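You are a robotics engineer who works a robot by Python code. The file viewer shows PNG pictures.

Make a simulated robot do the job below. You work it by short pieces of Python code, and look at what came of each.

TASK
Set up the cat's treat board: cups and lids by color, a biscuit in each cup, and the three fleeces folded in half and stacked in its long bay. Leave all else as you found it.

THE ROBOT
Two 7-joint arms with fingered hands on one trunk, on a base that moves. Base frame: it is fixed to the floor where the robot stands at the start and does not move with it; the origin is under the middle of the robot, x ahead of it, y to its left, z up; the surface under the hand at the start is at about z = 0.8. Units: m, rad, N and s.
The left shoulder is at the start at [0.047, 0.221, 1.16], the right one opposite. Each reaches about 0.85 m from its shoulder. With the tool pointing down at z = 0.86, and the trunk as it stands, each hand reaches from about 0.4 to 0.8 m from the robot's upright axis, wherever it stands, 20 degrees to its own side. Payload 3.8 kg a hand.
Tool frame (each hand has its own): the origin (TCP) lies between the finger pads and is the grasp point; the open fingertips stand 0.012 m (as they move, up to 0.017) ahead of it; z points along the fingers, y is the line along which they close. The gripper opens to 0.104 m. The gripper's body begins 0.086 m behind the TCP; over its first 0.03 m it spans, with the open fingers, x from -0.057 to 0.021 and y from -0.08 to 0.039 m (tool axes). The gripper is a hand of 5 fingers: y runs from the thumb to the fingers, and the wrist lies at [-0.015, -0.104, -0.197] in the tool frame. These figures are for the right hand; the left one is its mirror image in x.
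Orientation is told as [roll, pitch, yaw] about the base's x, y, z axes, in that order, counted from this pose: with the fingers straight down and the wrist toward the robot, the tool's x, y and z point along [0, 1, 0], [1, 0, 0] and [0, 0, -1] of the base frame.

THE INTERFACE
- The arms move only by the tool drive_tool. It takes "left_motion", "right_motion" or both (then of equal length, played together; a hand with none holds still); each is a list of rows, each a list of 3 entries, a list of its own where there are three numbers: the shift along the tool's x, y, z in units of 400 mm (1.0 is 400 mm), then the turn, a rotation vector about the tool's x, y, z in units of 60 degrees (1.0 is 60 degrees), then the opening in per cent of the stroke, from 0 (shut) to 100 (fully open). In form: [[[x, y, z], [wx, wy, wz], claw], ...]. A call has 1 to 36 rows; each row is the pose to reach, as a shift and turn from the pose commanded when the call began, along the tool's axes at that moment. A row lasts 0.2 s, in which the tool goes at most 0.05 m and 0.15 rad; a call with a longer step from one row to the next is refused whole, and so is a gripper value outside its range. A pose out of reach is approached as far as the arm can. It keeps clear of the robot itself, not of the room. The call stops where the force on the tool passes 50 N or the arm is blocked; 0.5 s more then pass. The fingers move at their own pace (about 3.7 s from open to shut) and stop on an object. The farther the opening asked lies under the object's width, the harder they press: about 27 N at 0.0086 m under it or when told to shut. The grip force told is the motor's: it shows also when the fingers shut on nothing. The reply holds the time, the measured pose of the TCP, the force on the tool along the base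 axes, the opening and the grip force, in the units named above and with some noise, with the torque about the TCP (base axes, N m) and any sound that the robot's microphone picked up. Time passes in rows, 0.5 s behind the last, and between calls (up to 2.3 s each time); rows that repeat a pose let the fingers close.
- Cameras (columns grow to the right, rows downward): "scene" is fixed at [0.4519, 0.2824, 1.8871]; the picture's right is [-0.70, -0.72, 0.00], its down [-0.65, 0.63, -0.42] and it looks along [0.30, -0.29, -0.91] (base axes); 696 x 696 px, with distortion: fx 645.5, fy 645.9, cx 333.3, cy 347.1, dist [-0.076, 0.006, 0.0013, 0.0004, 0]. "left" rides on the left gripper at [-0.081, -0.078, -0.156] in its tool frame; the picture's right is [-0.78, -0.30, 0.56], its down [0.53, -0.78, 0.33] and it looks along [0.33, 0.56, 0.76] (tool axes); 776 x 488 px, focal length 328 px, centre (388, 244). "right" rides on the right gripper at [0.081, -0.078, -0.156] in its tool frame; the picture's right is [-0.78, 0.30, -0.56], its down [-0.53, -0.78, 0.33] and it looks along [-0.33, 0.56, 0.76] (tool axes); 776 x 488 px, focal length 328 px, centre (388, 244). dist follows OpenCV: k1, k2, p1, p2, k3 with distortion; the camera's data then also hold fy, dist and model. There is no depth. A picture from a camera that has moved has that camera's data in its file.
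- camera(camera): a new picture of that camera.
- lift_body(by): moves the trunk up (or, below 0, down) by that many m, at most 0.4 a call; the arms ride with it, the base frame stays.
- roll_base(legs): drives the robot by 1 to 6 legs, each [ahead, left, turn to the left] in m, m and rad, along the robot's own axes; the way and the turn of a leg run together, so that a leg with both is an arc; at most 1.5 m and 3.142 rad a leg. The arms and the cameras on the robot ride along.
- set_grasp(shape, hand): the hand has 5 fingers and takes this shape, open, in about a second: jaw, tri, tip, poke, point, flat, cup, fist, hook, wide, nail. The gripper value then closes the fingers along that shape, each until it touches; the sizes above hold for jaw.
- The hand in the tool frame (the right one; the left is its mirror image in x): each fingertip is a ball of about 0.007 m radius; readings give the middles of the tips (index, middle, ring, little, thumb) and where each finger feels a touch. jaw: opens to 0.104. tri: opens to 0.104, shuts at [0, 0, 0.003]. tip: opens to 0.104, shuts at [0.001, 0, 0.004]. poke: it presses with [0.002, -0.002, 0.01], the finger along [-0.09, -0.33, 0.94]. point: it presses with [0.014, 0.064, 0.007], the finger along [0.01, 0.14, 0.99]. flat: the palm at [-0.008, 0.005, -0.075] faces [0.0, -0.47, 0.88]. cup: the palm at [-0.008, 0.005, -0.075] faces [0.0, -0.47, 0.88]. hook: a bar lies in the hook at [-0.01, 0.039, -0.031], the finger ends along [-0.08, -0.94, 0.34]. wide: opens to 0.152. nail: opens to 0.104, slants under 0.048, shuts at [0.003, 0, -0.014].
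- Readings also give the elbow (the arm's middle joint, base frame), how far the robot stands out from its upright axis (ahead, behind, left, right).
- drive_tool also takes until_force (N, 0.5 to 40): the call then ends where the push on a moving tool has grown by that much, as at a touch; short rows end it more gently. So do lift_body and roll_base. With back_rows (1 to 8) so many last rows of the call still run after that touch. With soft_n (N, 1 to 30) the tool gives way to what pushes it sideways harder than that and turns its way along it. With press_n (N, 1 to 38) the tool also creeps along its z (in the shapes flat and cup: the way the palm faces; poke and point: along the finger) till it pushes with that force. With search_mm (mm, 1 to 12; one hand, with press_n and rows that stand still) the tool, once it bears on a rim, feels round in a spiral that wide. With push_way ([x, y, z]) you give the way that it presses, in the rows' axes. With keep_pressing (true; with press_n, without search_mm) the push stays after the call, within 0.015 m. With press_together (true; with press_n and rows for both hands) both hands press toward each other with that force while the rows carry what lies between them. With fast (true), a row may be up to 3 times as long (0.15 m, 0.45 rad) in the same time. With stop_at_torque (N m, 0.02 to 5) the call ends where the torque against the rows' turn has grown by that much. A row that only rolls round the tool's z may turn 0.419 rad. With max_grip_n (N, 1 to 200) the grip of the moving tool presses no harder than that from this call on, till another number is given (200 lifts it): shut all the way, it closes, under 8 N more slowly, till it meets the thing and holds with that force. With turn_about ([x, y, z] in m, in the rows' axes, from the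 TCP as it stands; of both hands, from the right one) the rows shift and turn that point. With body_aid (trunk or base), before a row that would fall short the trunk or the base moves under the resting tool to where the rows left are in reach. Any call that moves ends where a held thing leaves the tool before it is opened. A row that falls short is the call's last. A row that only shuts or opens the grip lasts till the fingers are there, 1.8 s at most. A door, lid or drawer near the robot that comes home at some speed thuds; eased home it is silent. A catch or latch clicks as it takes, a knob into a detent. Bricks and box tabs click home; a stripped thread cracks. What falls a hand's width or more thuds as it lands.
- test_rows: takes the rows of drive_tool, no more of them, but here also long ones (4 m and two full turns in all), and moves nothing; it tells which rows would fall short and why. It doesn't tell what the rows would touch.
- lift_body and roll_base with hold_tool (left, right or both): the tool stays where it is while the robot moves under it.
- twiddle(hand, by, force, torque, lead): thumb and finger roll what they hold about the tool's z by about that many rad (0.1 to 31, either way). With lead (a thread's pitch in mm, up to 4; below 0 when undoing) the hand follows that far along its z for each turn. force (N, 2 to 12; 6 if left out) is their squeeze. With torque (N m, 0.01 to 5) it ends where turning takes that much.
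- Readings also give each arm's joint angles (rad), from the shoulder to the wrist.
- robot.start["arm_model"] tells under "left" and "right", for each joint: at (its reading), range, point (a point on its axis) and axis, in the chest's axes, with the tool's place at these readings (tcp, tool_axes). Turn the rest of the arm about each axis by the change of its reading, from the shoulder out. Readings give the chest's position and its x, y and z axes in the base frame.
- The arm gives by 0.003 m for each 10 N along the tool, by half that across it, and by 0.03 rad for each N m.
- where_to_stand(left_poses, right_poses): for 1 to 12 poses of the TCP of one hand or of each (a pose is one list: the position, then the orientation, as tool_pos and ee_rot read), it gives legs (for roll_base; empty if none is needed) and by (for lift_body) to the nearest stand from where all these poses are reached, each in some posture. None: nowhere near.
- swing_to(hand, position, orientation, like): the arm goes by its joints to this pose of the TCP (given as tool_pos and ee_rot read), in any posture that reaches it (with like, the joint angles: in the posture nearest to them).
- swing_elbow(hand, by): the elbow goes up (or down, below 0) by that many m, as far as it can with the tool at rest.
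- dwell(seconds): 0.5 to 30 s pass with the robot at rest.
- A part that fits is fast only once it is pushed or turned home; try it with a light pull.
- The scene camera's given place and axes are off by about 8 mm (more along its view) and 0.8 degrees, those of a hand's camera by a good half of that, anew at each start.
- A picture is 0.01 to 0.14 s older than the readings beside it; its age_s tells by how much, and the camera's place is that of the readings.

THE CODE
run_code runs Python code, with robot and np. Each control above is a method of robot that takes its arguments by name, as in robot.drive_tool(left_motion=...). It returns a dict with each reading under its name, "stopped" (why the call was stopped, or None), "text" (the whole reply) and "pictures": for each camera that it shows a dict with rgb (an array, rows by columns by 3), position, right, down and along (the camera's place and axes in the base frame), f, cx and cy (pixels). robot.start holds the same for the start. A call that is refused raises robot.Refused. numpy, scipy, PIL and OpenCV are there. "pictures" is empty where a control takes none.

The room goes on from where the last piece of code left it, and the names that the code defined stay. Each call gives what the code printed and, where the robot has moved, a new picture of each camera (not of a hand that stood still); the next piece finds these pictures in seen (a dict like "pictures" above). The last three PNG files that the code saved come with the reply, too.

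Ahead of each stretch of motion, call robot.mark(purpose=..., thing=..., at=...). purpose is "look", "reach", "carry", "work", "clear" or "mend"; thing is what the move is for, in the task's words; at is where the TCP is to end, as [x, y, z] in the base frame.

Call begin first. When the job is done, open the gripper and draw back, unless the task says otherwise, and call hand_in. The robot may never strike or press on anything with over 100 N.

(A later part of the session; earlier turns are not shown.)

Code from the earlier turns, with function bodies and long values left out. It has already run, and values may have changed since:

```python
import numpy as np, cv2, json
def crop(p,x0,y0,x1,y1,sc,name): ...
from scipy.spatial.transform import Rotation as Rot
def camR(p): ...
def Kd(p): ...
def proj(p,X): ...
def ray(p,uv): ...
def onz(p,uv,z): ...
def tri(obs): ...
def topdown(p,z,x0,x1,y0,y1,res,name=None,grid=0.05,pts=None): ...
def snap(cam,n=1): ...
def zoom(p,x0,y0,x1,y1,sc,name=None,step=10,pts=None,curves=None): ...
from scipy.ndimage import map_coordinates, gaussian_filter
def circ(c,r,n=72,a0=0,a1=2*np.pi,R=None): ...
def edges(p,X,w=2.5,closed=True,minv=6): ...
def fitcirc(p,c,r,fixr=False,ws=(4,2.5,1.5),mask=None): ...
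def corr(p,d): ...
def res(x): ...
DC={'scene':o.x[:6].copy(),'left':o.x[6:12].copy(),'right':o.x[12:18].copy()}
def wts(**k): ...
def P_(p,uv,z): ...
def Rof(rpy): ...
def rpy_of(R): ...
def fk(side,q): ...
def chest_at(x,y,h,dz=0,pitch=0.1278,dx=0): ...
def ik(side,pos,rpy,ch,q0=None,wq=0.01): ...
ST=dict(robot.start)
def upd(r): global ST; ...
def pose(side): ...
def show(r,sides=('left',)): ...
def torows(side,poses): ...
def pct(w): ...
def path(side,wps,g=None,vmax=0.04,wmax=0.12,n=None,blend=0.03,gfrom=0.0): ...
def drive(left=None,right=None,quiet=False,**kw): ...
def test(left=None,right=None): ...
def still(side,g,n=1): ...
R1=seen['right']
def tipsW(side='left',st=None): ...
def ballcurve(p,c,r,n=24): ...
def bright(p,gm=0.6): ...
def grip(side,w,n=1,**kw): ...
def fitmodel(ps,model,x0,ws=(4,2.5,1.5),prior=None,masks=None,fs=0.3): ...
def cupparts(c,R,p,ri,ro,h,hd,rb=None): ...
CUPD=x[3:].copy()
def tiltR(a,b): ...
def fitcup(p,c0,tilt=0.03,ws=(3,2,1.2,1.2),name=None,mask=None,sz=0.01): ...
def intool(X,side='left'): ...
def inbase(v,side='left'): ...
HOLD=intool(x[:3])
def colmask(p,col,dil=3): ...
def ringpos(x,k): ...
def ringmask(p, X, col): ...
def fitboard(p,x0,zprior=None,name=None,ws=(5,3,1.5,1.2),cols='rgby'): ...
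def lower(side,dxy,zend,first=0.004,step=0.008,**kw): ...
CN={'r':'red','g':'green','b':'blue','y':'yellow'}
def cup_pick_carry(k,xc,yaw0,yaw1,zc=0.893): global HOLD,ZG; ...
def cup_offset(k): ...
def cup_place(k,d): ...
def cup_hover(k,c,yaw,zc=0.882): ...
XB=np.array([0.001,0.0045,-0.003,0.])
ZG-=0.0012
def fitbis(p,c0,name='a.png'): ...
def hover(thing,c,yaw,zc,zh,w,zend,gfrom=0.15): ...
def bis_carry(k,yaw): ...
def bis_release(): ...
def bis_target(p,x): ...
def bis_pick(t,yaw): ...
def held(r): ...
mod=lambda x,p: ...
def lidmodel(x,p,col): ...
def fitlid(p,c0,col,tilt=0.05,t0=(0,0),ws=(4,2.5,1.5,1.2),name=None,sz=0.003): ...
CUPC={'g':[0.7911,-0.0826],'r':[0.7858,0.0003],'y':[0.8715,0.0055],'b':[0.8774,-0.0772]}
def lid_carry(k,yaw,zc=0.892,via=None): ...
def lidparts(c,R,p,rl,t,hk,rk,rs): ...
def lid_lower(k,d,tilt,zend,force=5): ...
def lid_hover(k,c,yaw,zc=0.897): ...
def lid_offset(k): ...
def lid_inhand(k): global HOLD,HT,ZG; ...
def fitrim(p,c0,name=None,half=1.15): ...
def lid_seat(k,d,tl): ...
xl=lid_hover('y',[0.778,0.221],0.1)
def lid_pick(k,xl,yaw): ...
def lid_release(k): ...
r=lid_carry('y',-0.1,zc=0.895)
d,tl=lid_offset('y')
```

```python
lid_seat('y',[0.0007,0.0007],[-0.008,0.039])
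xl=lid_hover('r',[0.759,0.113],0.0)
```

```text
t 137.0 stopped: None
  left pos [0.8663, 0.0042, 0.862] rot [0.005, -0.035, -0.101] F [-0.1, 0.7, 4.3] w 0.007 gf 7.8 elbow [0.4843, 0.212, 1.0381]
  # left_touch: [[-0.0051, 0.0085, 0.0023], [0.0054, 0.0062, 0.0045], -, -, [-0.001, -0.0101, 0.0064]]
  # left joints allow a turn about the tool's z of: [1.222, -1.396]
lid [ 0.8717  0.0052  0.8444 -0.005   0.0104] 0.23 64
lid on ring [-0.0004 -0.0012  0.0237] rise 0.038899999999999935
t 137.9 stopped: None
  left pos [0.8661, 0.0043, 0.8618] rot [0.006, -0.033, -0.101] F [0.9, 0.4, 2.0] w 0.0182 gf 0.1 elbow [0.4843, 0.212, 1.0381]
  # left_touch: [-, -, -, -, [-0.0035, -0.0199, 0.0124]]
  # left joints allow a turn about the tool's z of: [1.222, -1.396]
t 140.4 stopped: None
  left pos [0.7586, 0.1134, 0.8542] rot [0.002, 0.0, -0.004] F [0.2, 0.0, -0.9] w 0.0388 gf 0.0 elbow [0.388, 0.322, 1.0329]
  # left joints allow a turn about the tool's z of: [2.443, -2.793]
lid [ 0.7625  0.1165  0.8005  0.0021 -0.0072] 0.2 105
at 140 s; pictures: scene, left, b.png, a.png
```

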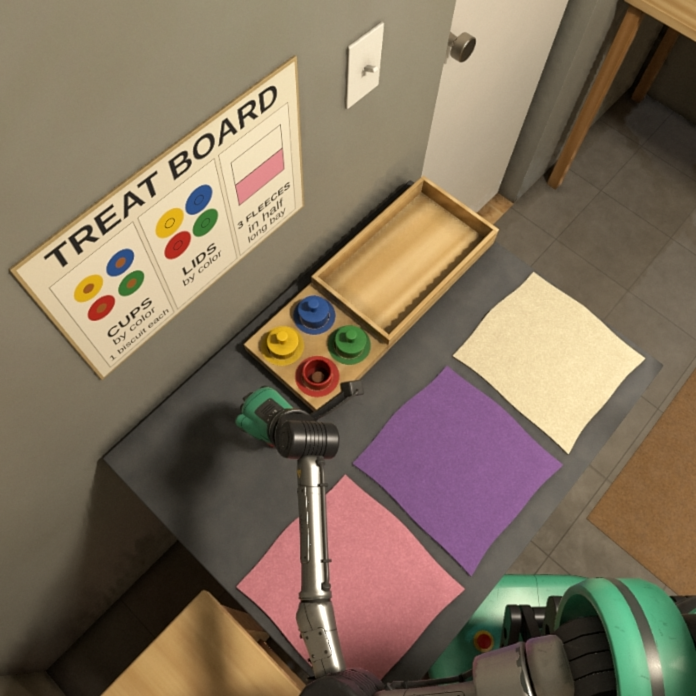

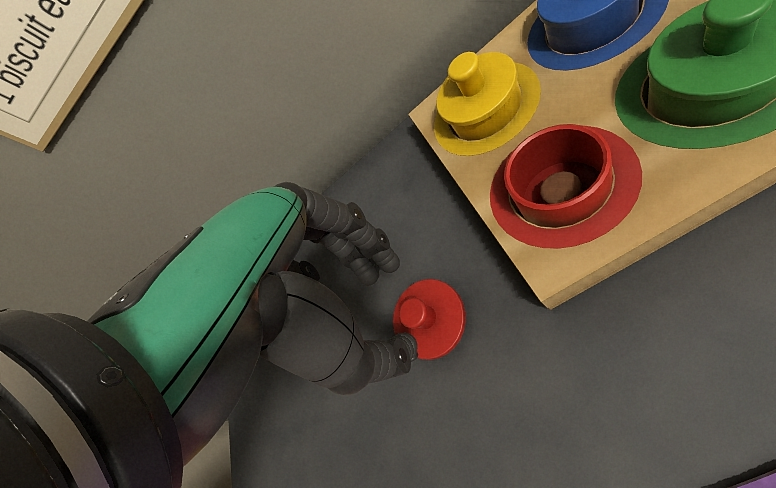

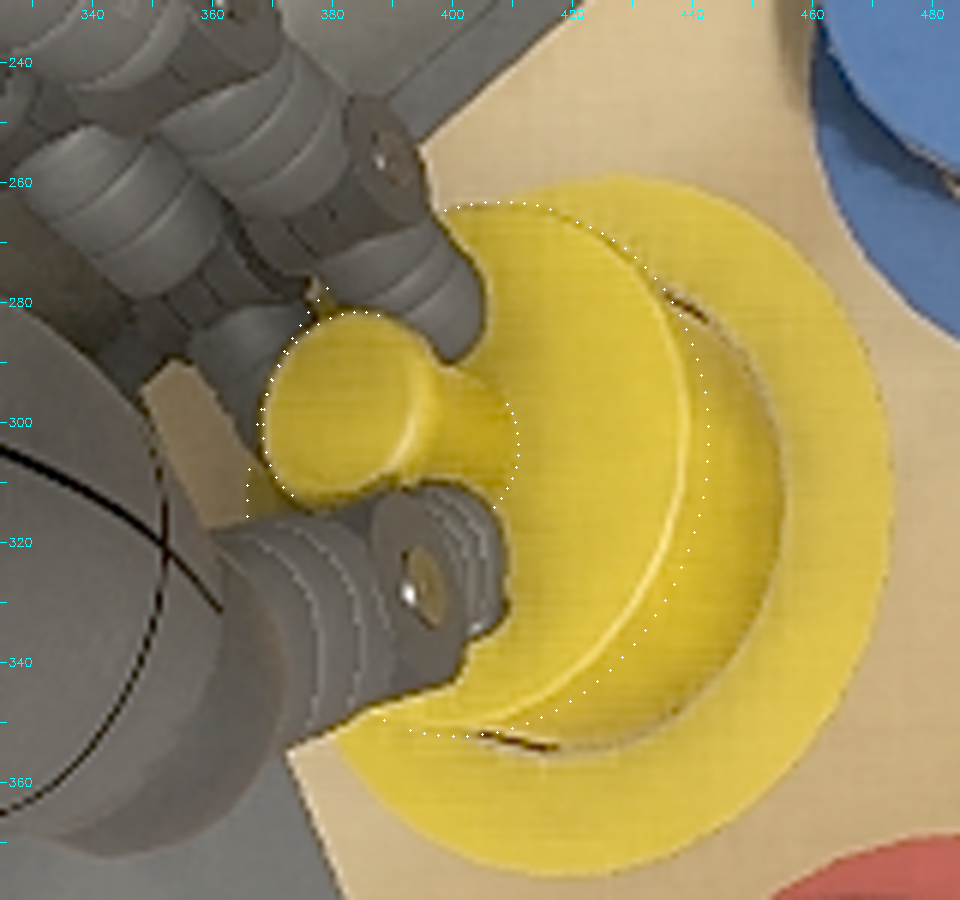

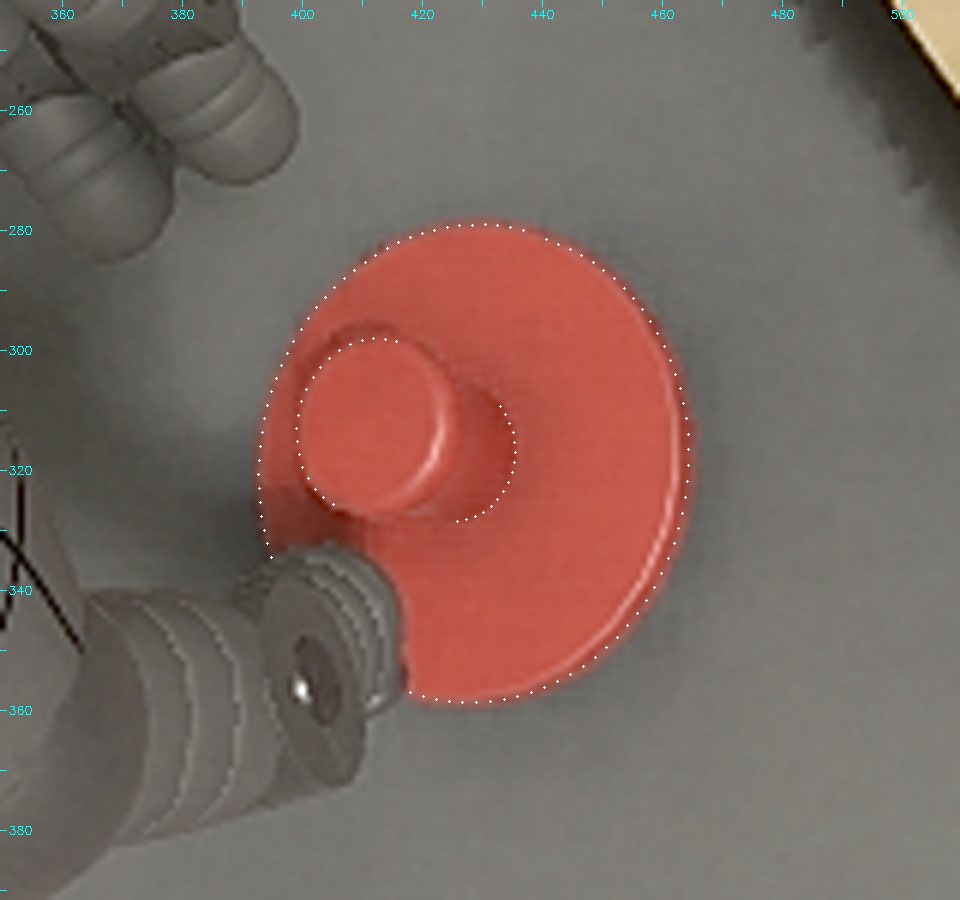

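```python
def lid_release(k):
    robot.mark(purpose='clear',thing=CN[k]+' lid',at=(pose('left')[0]+[0,0,0.03]).tolist())
    p0,R=pose('left'); drive(left=[(p0+[0,0,0.003],R,pct(0.020)),(p0+[0,0,0.003],R,pct(0.040))])
CUPC['r']=[0.7868,0.0010]
x=lid_pick('r',xl,0.0)
r=lid_carry('r',-0.1,zc=0.895); assert held(r)
d,tl=lid_offset('r')
```

```text
t 143.8 stopped: None
  left pos [0.7588, 0.1134, 0.8234] rot [0.003, 0.002, 0.007] F [0.3, 0.1, -0.5] w 0.0066 gf 5.2 elbow [0.3869, 0.319, 1.0262]
  # left_touch: [[-0.0062, 0.0048, 0.002], [0.0047, 0.0044, 0.0034], -, -, [-0.0003, -0.0115, 0.0006]]
  # left joints allow a turn about the tool's z of: [2.269, -2.618]
lid [ 0.7639  0.1185  0.7982 -0.0721  0.0383] 0.25 86
hold [0.005  0.0052 0.0252]
t 146.1 stopped: None
  left pos [0.7807, -0.0037, 0.883] rot [-0.002, 0.005, -0.101] F [0.2, 0.5, -0.9] w 0.0059 gf 7.8 elbow [0.4848, 0.2579, 1.2041]
  # left_touch: [[-0.0062, 0.0053, 0.0026], [0.0052, 0.003, 0.0032], -, -, [-0.0008, -0.0093, 0.0016]]
  # left joints allow a turn about the tool's z of: [1.745, -1.92]
lid [ 0.787   0.0009  0.8574 -0.0626  0.043 ] 0.25 86
in tool [0.0053 0.0059 0.0256]
board [ 0.0011  0.003  -0.0022 -0.0024] 0.2 229
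rim [ 0.7863 -0.0004  0.8386] 0.56 off ring 0.0003 -0.0005
offset [-0.0002 -0.0012] tilt [-0.0626  0.043 ] [-0.0675  0.0458]
at 146 s; pictures: scene, left, c.png, a.png, b.png
```

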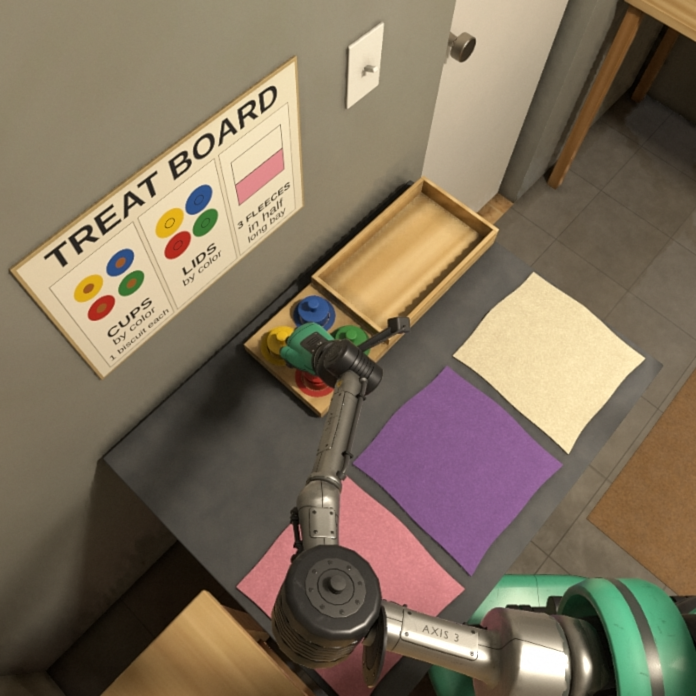

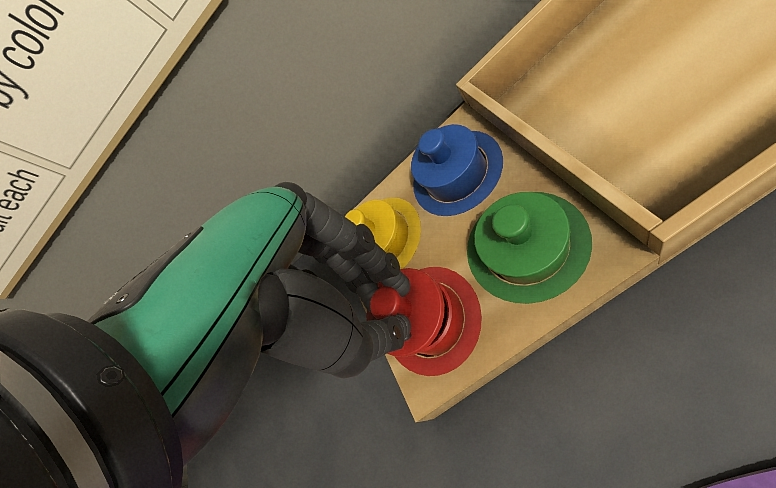

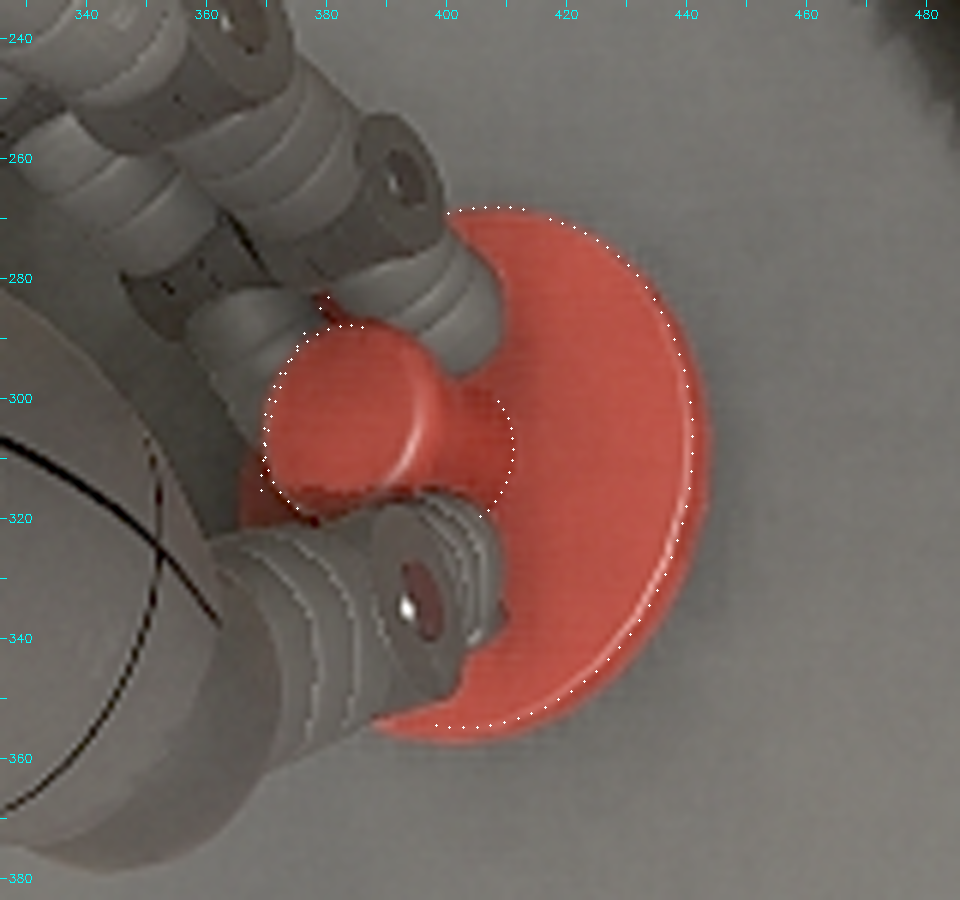

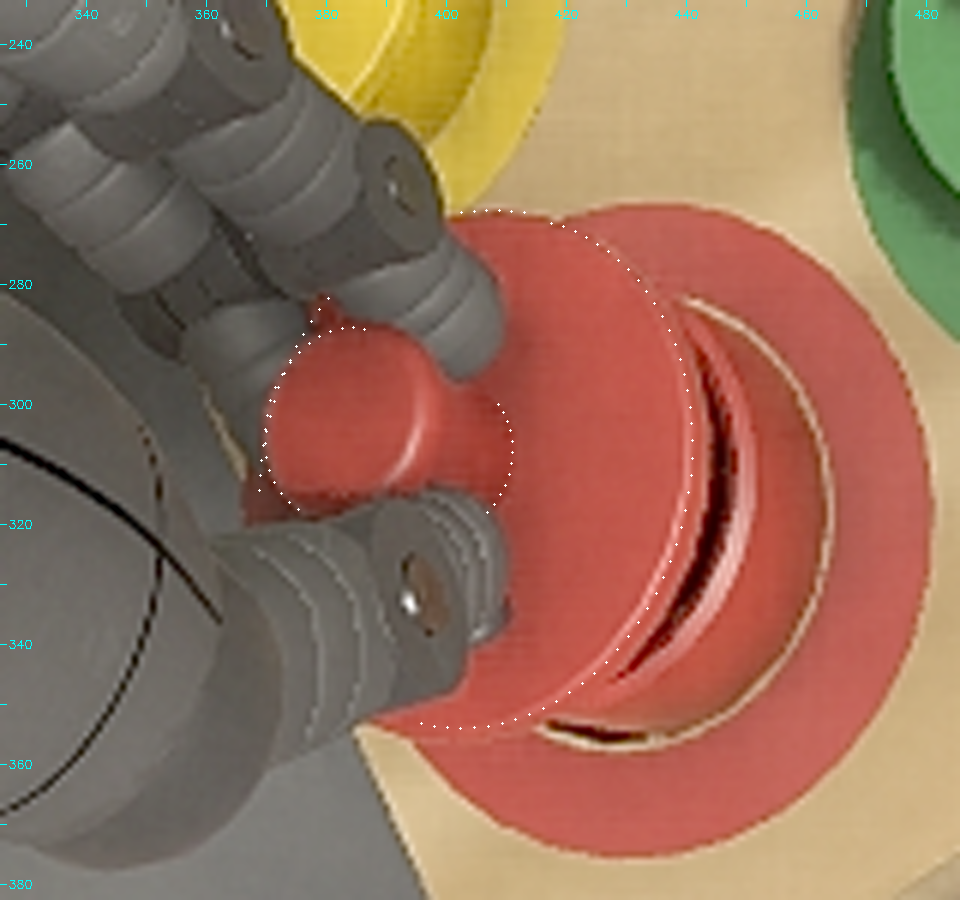

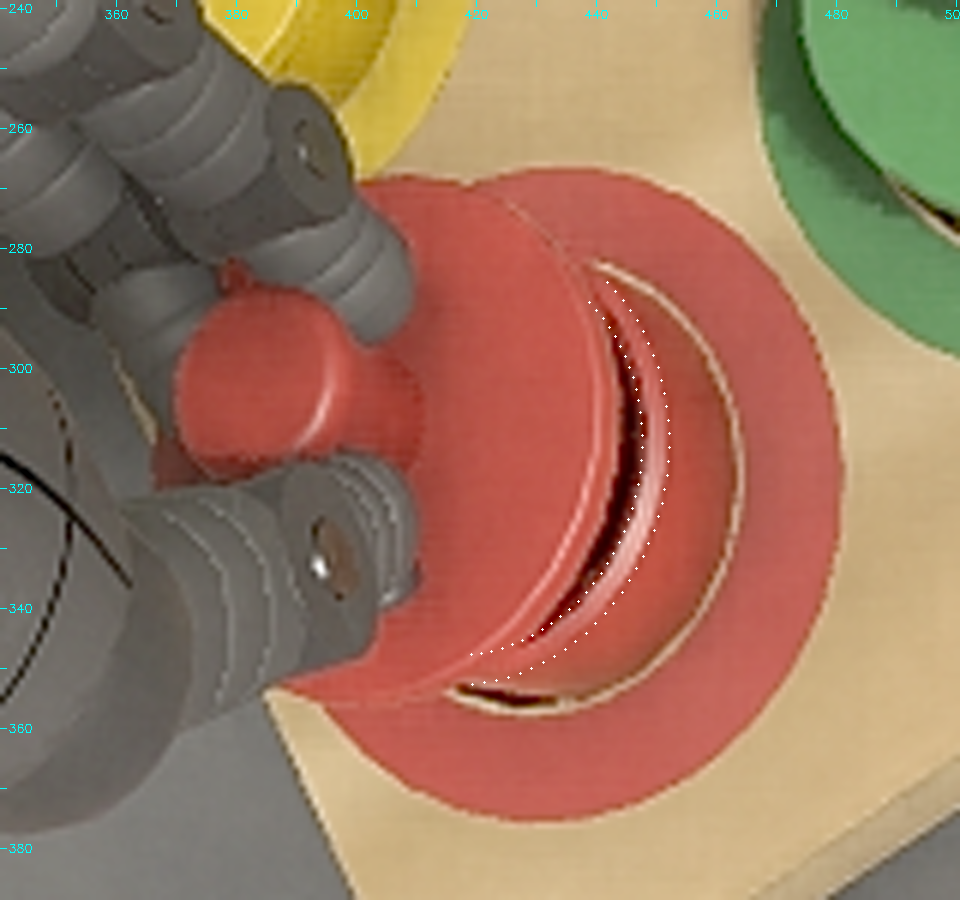

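```python
p=snap('left',4)
xl=fitlid(p,inbase([0.0022,0.0025,0.0203]),'r',t0=(-0.005,0.04),tilt=0.01,ws=(1.0,1.0,1.0),name='a.png',sz=0.0001); print(intool(xl[:3]))
xb,e,n=fitboard(p,XB); cr=fitrim(p,ringpos(xb,'r')+[0,0,0.0178]); print(cr-xl[:3])
```

```text
lid [ 0.7833 -0.0015  0.8631 -0.0067  0.0422] 0.26 81
[0.0025 0.0025 0.0198]
rim [ 0.7863 -0.0004  0.8386] 0.56 off ring 0.0003 -0.0005
[ 0.003   0.0011 -0.0245]
at 146 s; pictures: a.png
```

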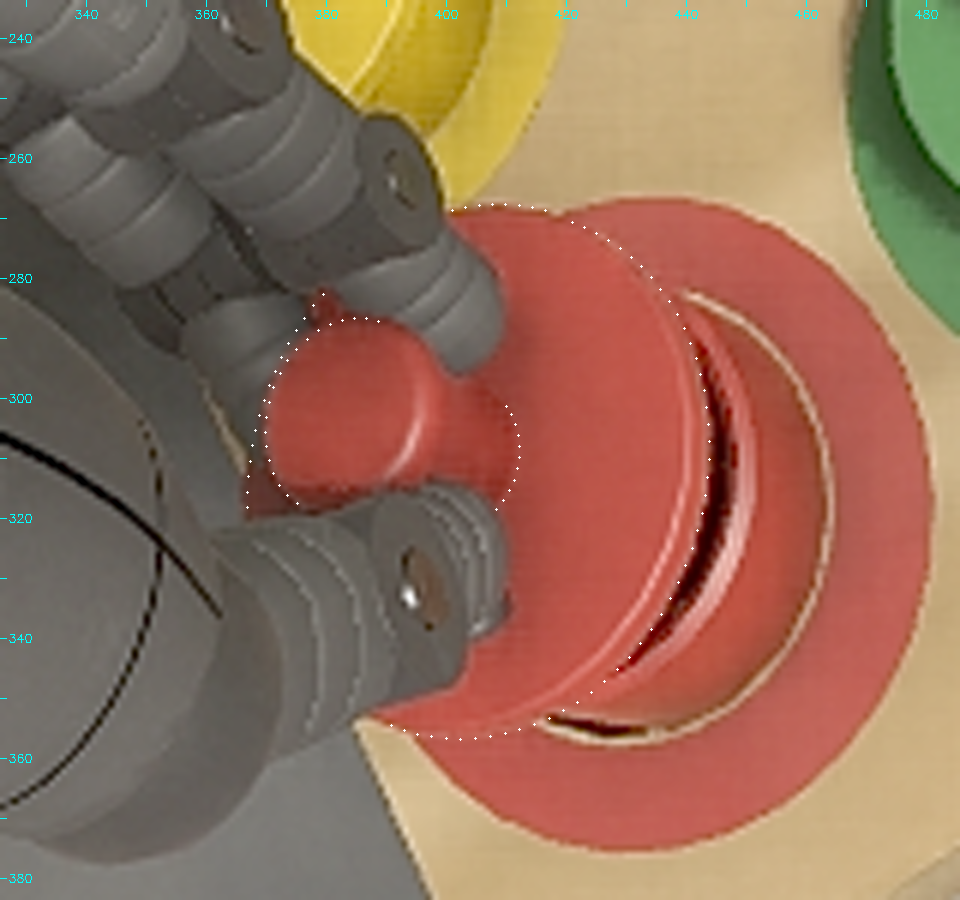

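```python
HOLD=np.array([0.0028,0.0028,0.0205])
lid_seat('r',[0.0026,0.0007],[-0.006,0.042])
p0,R=pose('left')
robot.mark(purpose='clear',thing='red lid',at=[0.70,-0.03,0.95])
pl=path('left',[([p0[0],p0[1],0.905],None),([0.66,-0.06,0.95],[0,0,-0.45])],g=pct(0.05),vmax=0.04,blend=0.02)
r=drive(left=pl)
S2=corr(snap('scene',6),DC['scene']); p=snap('left',3)
zoom(S2,230,270,400,430,6,'a.png')
```

```text
t 148.0 stopped: stopped in row 5 (left hand): the force on the tool changed by as much as was asked; the commanded pose now lies on the row's line, as far along as the tool got
  left pos [0.7828, -0.0042, 0.8633] rot [0.002, -0.03, -0.103] F [0.4, 0.0, 0.4] w 0.0059 gf 8.6 elbow [0.4891, 0.2509, 1.2039]
  # left_touch: [[-0.0067, 0.0045, 0.0024], [0.0057, 0.004, 0.0028], -, -, [0.0002, -0.0103, 0.0014]]
  # left joints allow a turn about the tool's z of: [0.524, -1.745]
  # stopped in row 5 (left hand): the force on the tool changed by as much as was asked; the commanded pose now lies on the row's line, as far along as the tool got
lid [ 0.7858 -0.0019  0.8447 -0.0255  0.0209] 0.25 64
lid on ring [-0.0003 -0.0022  0.0236] rise 0.039899999999999936
t 149.9 stopped: None
  left pos [0.7822, -0.0035, 0.8654] rot [0.002, -0.028, -0.103] F [0.3, 0.1, -0.9] w 0.0385 gf 0.0 elbow [0.488, 0.2539, 1.203]
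  # left joints allow a turn about the tool's z of: [0.524, -1.745]
t 151.8 stopped: None
  left pos [0.6597, -0.0602, 0.95] rot [0.005, -0.005, -0.452] F [0.3, 0.3, -0.8] w 0.0476 gf 0.1 elbow [0.447, 0.299, 1.093]
  # left joints allow a turn about the tool's z of: [1.222, -2.443]
at 152 s; pictures: scene, left, b.png, a.png
```

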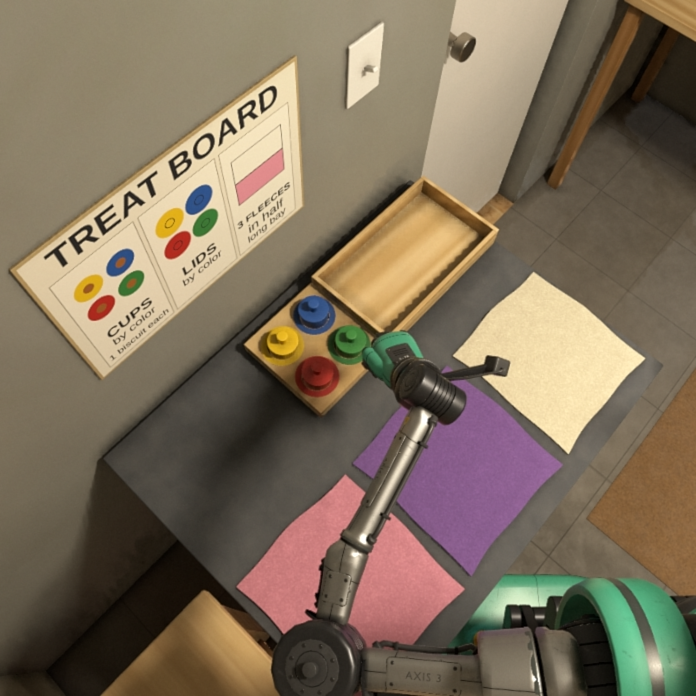

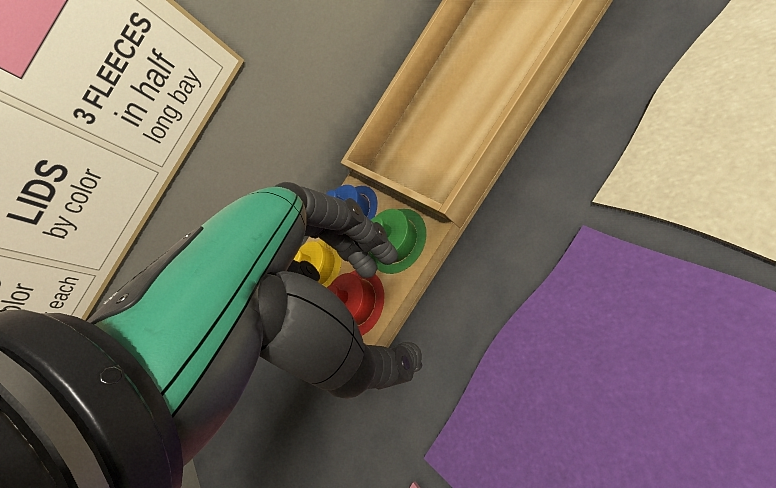

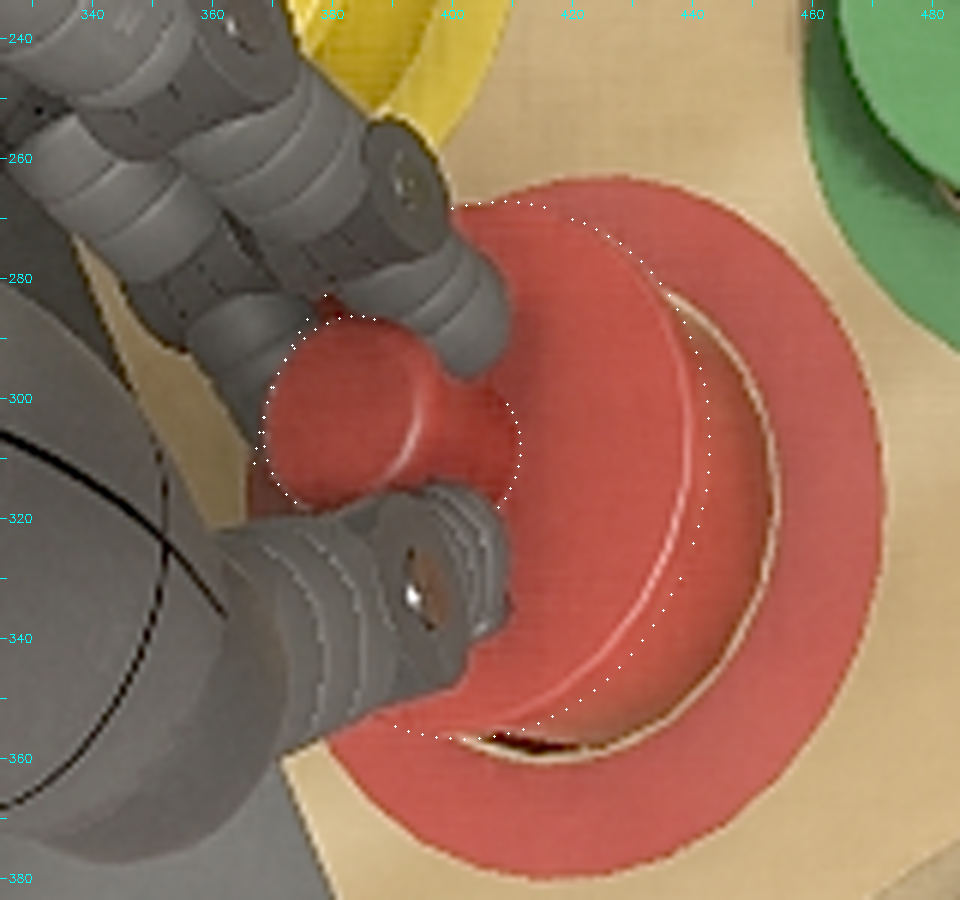

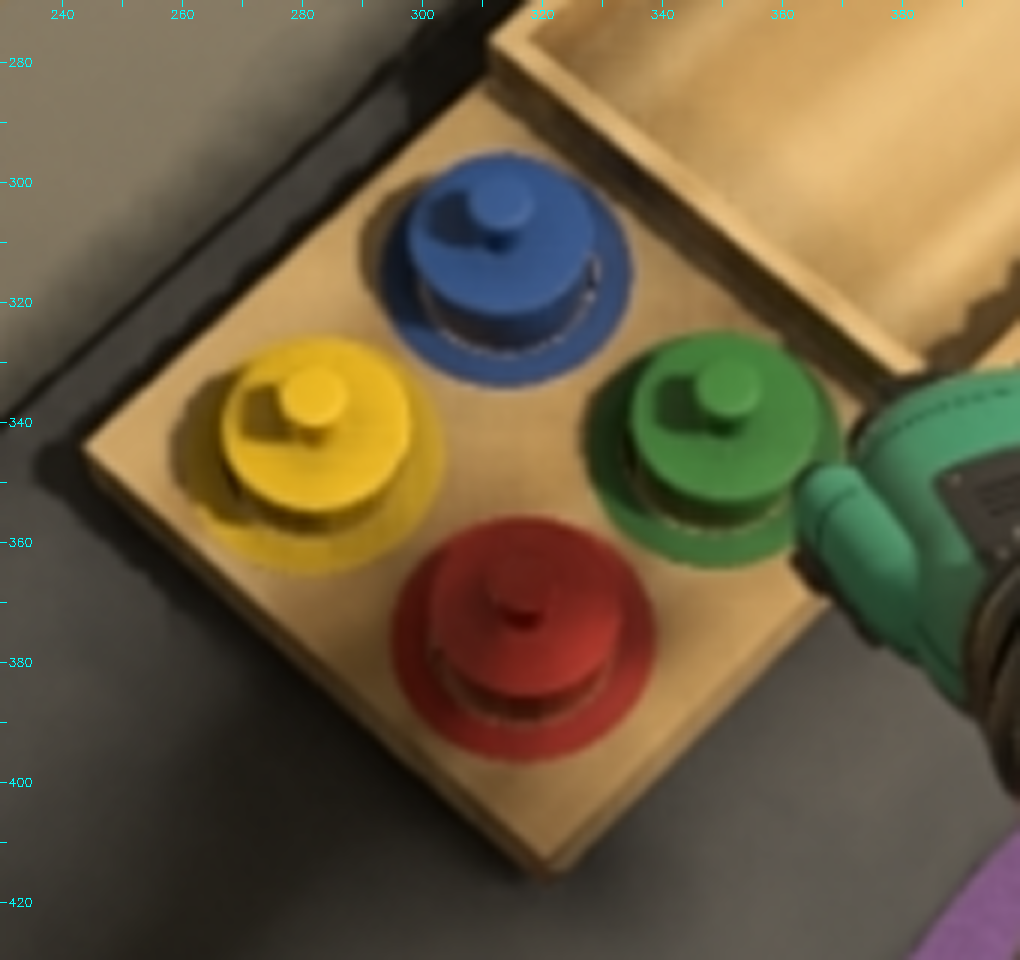

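```python
def fmask(p,col):
    h=cv2.cvtColor(cv2.GaussianBlur(p['rgb'],(0,0),0.7),cv2.COLOR_RGB2HSV).astype(int); H,S_,V=h[...,0],h[...,1],h[...,2]
    m={'cream':(H>15)&(H<32)&(S_<105)&(V>165),'purple':(H>128)&(H<162)&(S_>45),'pink':((H>168)|(H<5))&(S_>60)&(S_<150)&(V>70)}[col].astype(np.uint8)
    return cv2.morphologyEx(m,cv2.MORPH_CLOSE,np.ones((3,3),np.uint8))
def fcont(p,col,z,near=None):
    m=fmask(p,col); cs,_=cv2.findContours(m,cv2.RETR_EXTERNAL,cv2.CHAIN_APPROX_NONE)
    c=max(cs,key=cv2.contourArea)[:,0,:].astype(float); return onz(p,c,z)
TY=0.047; Rt=np.array([[np.cos(TY),-np.sin(TY)],[np.sin(TY),np.cos(TY)]])
FC={}
for col in ('cream','purple','pink'):
    X=fcont(S2,col,0.7984)[:,:2]; u=X@Rt
    cor=np.array([X[np.argmax(u@np.array(s))] for s in ([1,1],[1,-1],[-1,-1],[-1,1])]); FC[col]=cor; print(col,'FL,FR,NR,NL',cor.round(4).tolist())
print('bay top',onz(S2,[(388.5,339.5),(311,276.3),(422.5,176.3),(498.5,229.3)],0.8446).round(4).tolist())
print('bay top inner',onz(S2,[(388.3,333.8),(317,276.5),(422.7,181),(493,229.3)],0.8446).round(4).tolist())
topdown(S2,0.7984,0.32,0.98,-0.52,0.38,0.0007,'a.png',pts=np.concatenate(list(FC.values())))
zoom(bright(R1,0.9),0,0,300,340,4,'b.png')
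print(ST['robot x, y, heading'],ST['chest position'],ST['trunk travel left (down, up)'])
```

```text
cream FL,FR,NR,NL [[1.3737, 0.2647], [1.4227, -0.5374], [1.0928, -0.2563], [1.0619, 0.2695]]
purple FL,FR,NR,NL [[0.5346, 0.0511], [0.611, -0.1874], [0.3816, -0.1995], [0.3704, 0.051]]
pink FL,FR,NR,NL [[0.4526, 0.2583], [0.5302, 0.0726], [0.3641, 0.0751], [0.4091, 0.2428]]
bay top [[0.7396, -0.1367, 0.8446], [0.9301, -0.1273, 0.8446], [0.9448, -0.4521, 0.8446], [0.7544, -0.463, 0.8446]]
bay top inner [[0.7476, -0.1446, 0.8446], [0.922, -0.135, 0.8446], [0.9364, -0.4434, 0.8446], [0.7618, -0.4552, 0.8446]]
[0.052, -0.018, -0.789] [0.0556, -0.0256, 1.1654] [-0.238, 0.219]
at 152 s; pictures: a.png, b.png
```

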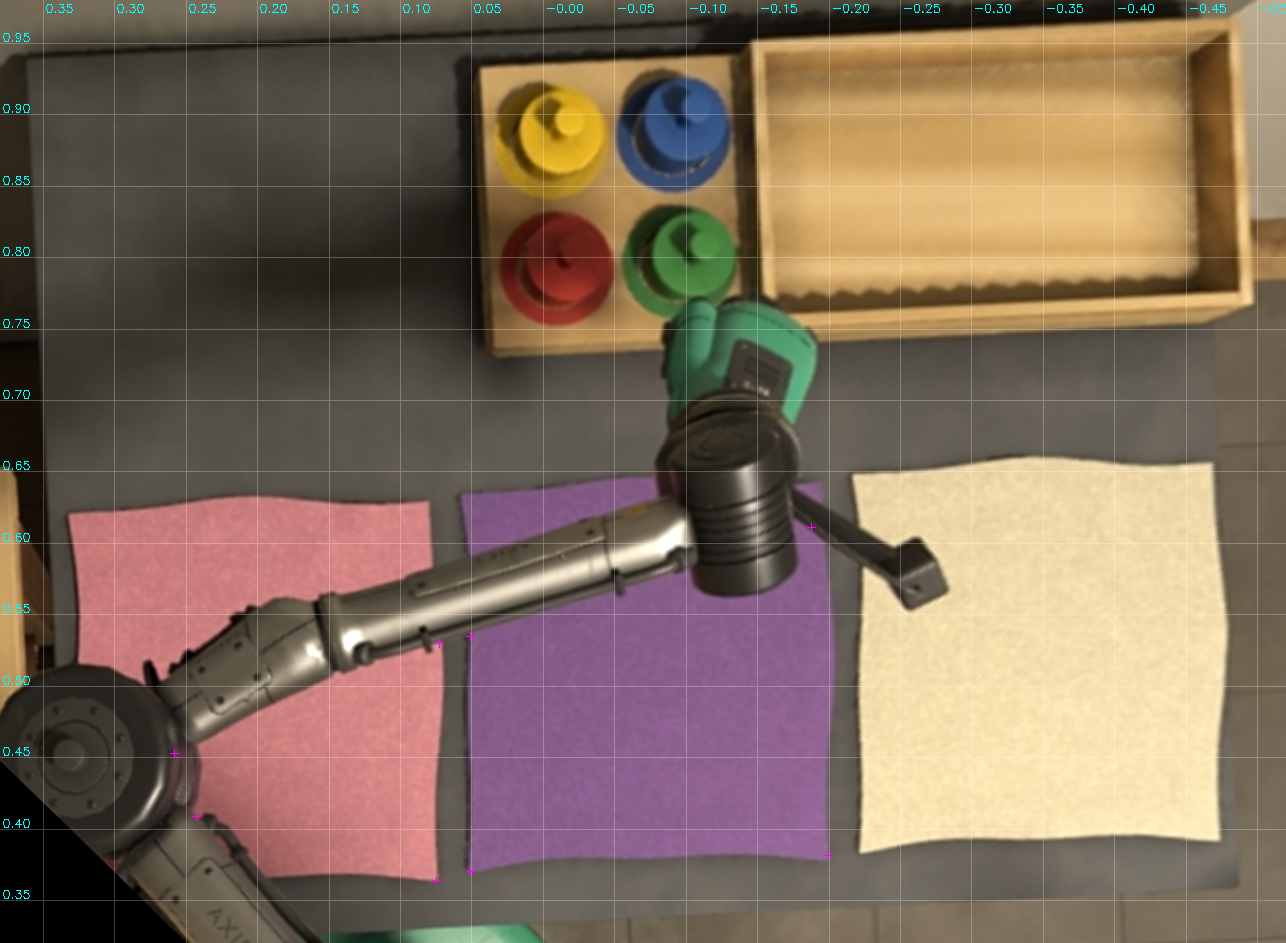

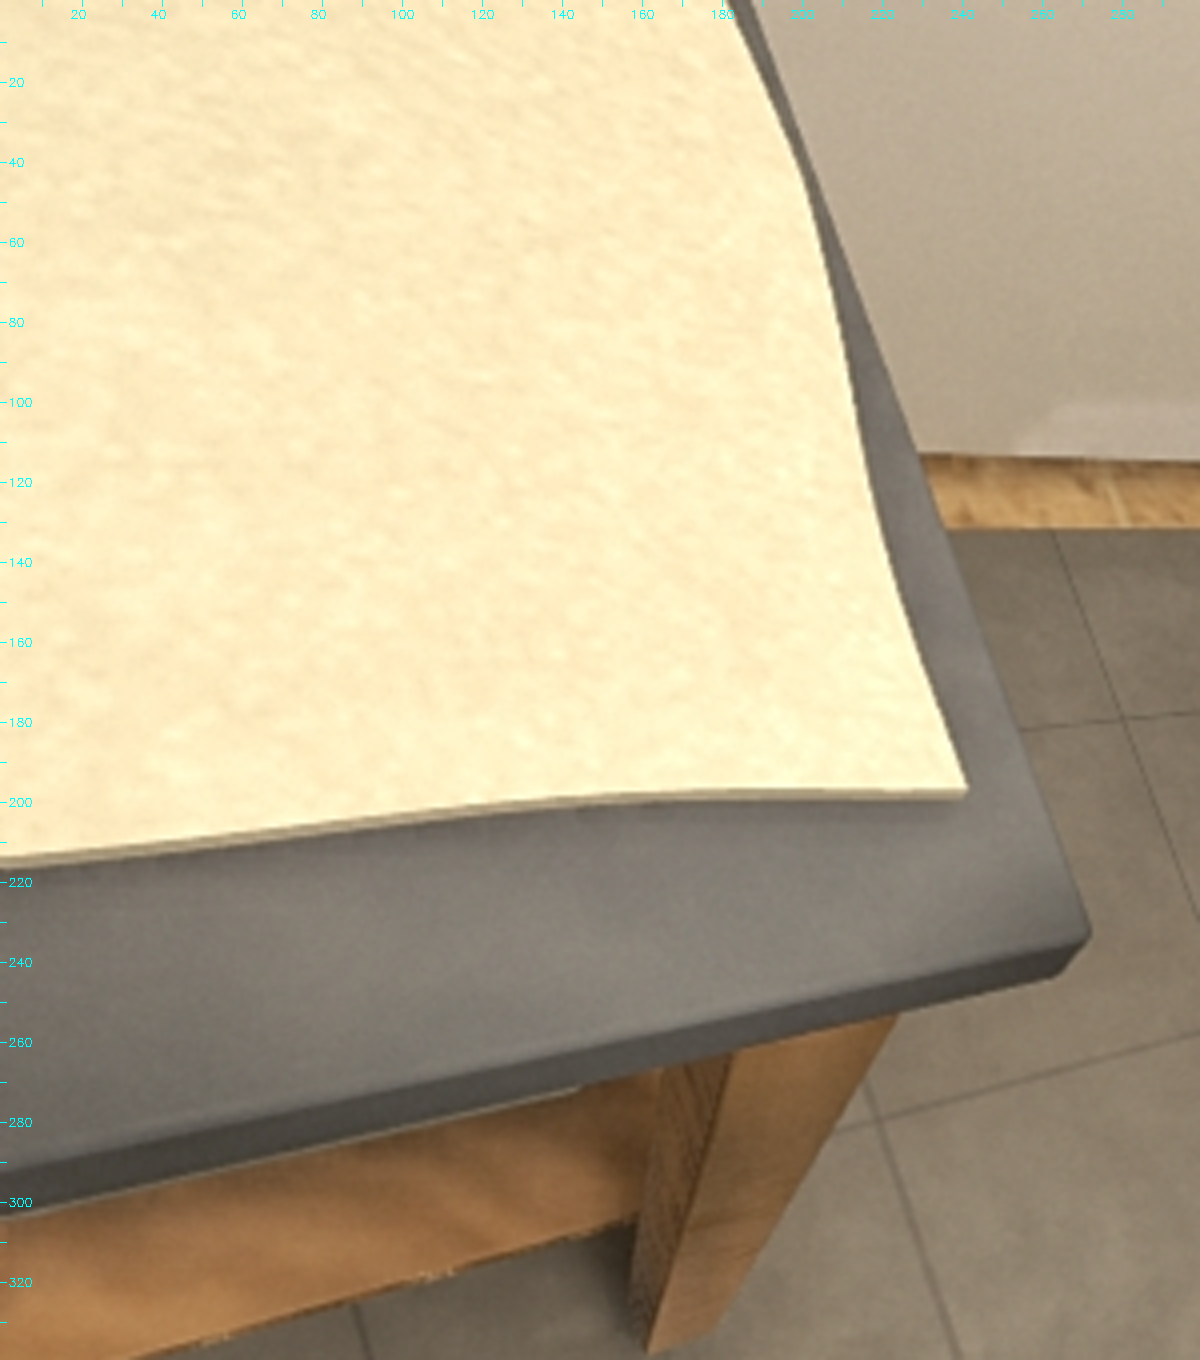

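```python
print('leg foot',onz(R1,[(162,338),(177,333)],0).round(3).tolist())
print('other table edge',onz(R1,[(655,277),(515,5)],0.8).round(3).tolist(),'its leg',onz(R1,[(372,143)],0).round(3).tolist())
print(wts(left_poses=[[0.885,-0.2,0.825,0,-0.4,0]],right_poses=[[0.893,-0.39,0.825,0,-0.4,0]]))
def arc_to(x,y,h):
    x0,y0,h0=ST['robot x, y, heading']; th=h-h0; c,s=np.cos(h0),np.sin(h0)
    d=np.array([c*(x-x0)+s*(y-y0),-s*(x-x0)+c*(y-y0)])
    if abs(th)>1e-4:
        a,b=np.sin(th)/th,(1-np.cos(th))/th; d=np.linalg.solve([[a,-b],[b,a]],d)
    return [float(d[0]),float(d[1]),float(th)]
leg=arc_to(0.078,-0.335,0.047); print(leg)
robot.mark(purpose='reach',thing='cream fleece',at=[0.52,-0.25,0.81])
r=upd(robot.roll_base(legs=[leg])); show(r,('left','right')); print(r['robot x, y, heading'],r['stands out'])
r=upd(robot.set_grasp(shape='tri',hand='right')); print(r['right_fingertips'])
```

```text
leg foot [[0.38, -0.436, 0.0], [0.382, -0.47, 0.0]]
other table edge [[0.114, -1.315, 0.8], [0.862, -1.267, 0.8]] its leg [[0.975, -1.379, 0.0]]
([[0.9, -0.225, 0.0], [0.0, 0.0, 1.571]], -0.2)
[0.1432952281906962, -0.2945084200291171, 0.8360000000000001]
t 154.9 stopped: None
  left pos [0.5157, 0.0869, 0.9502] rot [0.003, -0.005, 0.379] F [0.1, 0.2, -0.6] w 0.0476 gf 0.1 elbow [0.1121, 0.1718, 1.0999]
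  right pos [0.5802, -0.4941, 0.9041] rot [-0.004, 0.004, 0.04] F [0.2, -0.2, 0.2] w 0.1036 gf 0.0 elbow [0.2741, -0.7521, 0.9919]
[0.0755, -0.3386, 0.042] [0.57, 0.35, 0.59, 0.49]
[[0.0085, 0.057, 0.0025], [-0.0097, 0.0594, 0.0042], [-0.0254, -0.0068, -0.0508], [-0.0371, -0.0097, -0.0578], [-0.0008, -0.06, 0.0017]]
at 156 s; pictures: scene, right, left
```

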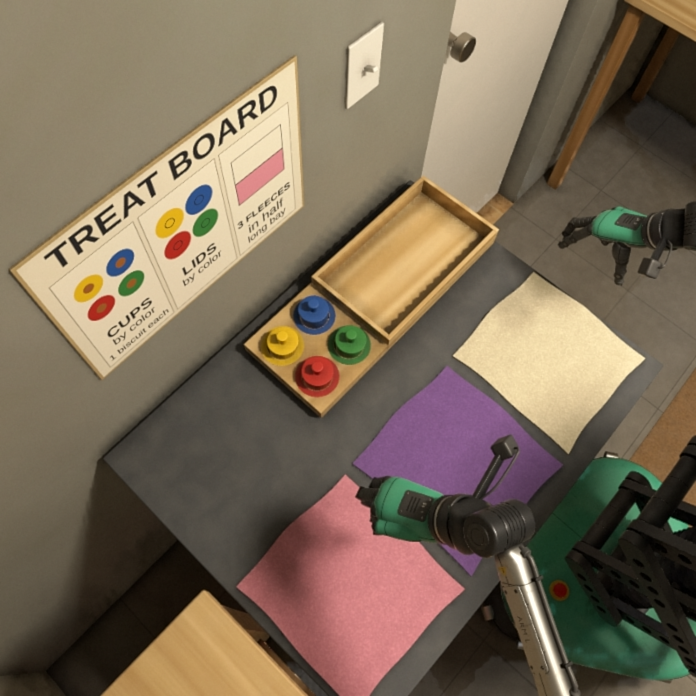

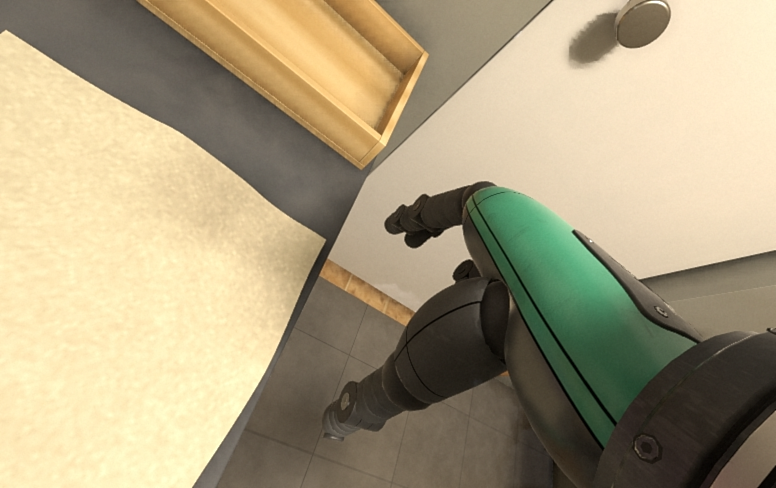

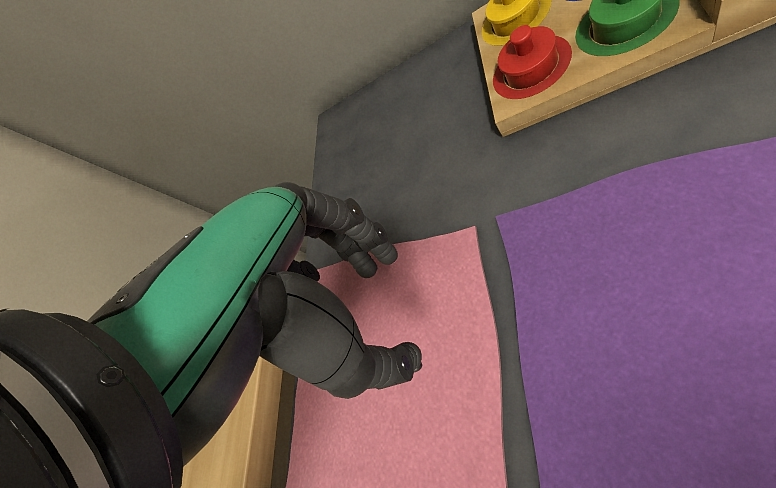

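```python
def pair(c,yaw,half,z,pitch=0,dy=0.12,roll=0.08):
    e=np.array([-np.sin(yaw),np.cos(yaw)]); out={}
    for s,sg in (('left',1),('right',-1)):
        R=Rot.from_euler('z',yaw)*Rot.from_euler('y',pitch)*Rot.from_euler('z',-sg*dy)*Rot.from_euler('x',-sg*roll)
        out[s]=(np.r_[np.array(c)+sg*half*e,z],R.as_euler('xyz'))
    return out
def path2(wl,wr,gl=None,gr=None,**kw):
    n=kw.pop('n',None) or max(len(path('left',wl,**kw)),len(path('right',wr,**kw)))
    return path('left',wl,g=gl,n=n,**kw),path('right',wr,g=gr,n=n,**kw)
for half,dy,roll in [(0.11,0,0),(0.10,0.12,0.08),(0.095,0.12,0.08),(0.09,0.15,0.08),(0.09,0.25,0.0),(0.085,0.2,0.08),(0.08,0.2,0.08),(0.07,0.2,0.08)]:
    pr=pair([0.523,-0.348],0.03,half,0.93,0,dy,roll)
    pl,prr=path2([pr['left']],[pr['right']])
    print(half,dy,roll,test(left=pl,right=prr).split('\nleft fing')[0][:300])
R3=snap('right',3)
X=onz(R3,[(4,30),(326,239)],0.7984); print(X)
print(onz(R3,[(361,168)],0.797),onz(R3,[(428,55),(385,146)],0.8446))
```

```text
0.11 0 0 every row is in reach
0.1 0.12 0.08 every row is in reach
0.095 0.12 0.08 every row is in reach
0.09 0.15 0.08 every row is in reach
0.09 0.25 0.0 every row is in reach
0.085 0.2 0.08 every row is in reach
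0.08 0.2 0.08 every row is in reach
0.07 0.2 0.08 every row is in reach
[[ 0.6477 -0.2095  0.7984]
 [ 0.6576 -0.4651  0.7984]]
[[ 0.7581 -0.4592  0.797 ]] [[ 0.9467 -0.4503  0.8446]
 [ 0.7556 -0.4604  0.8446]]
at 156 s; pictures: scene
```

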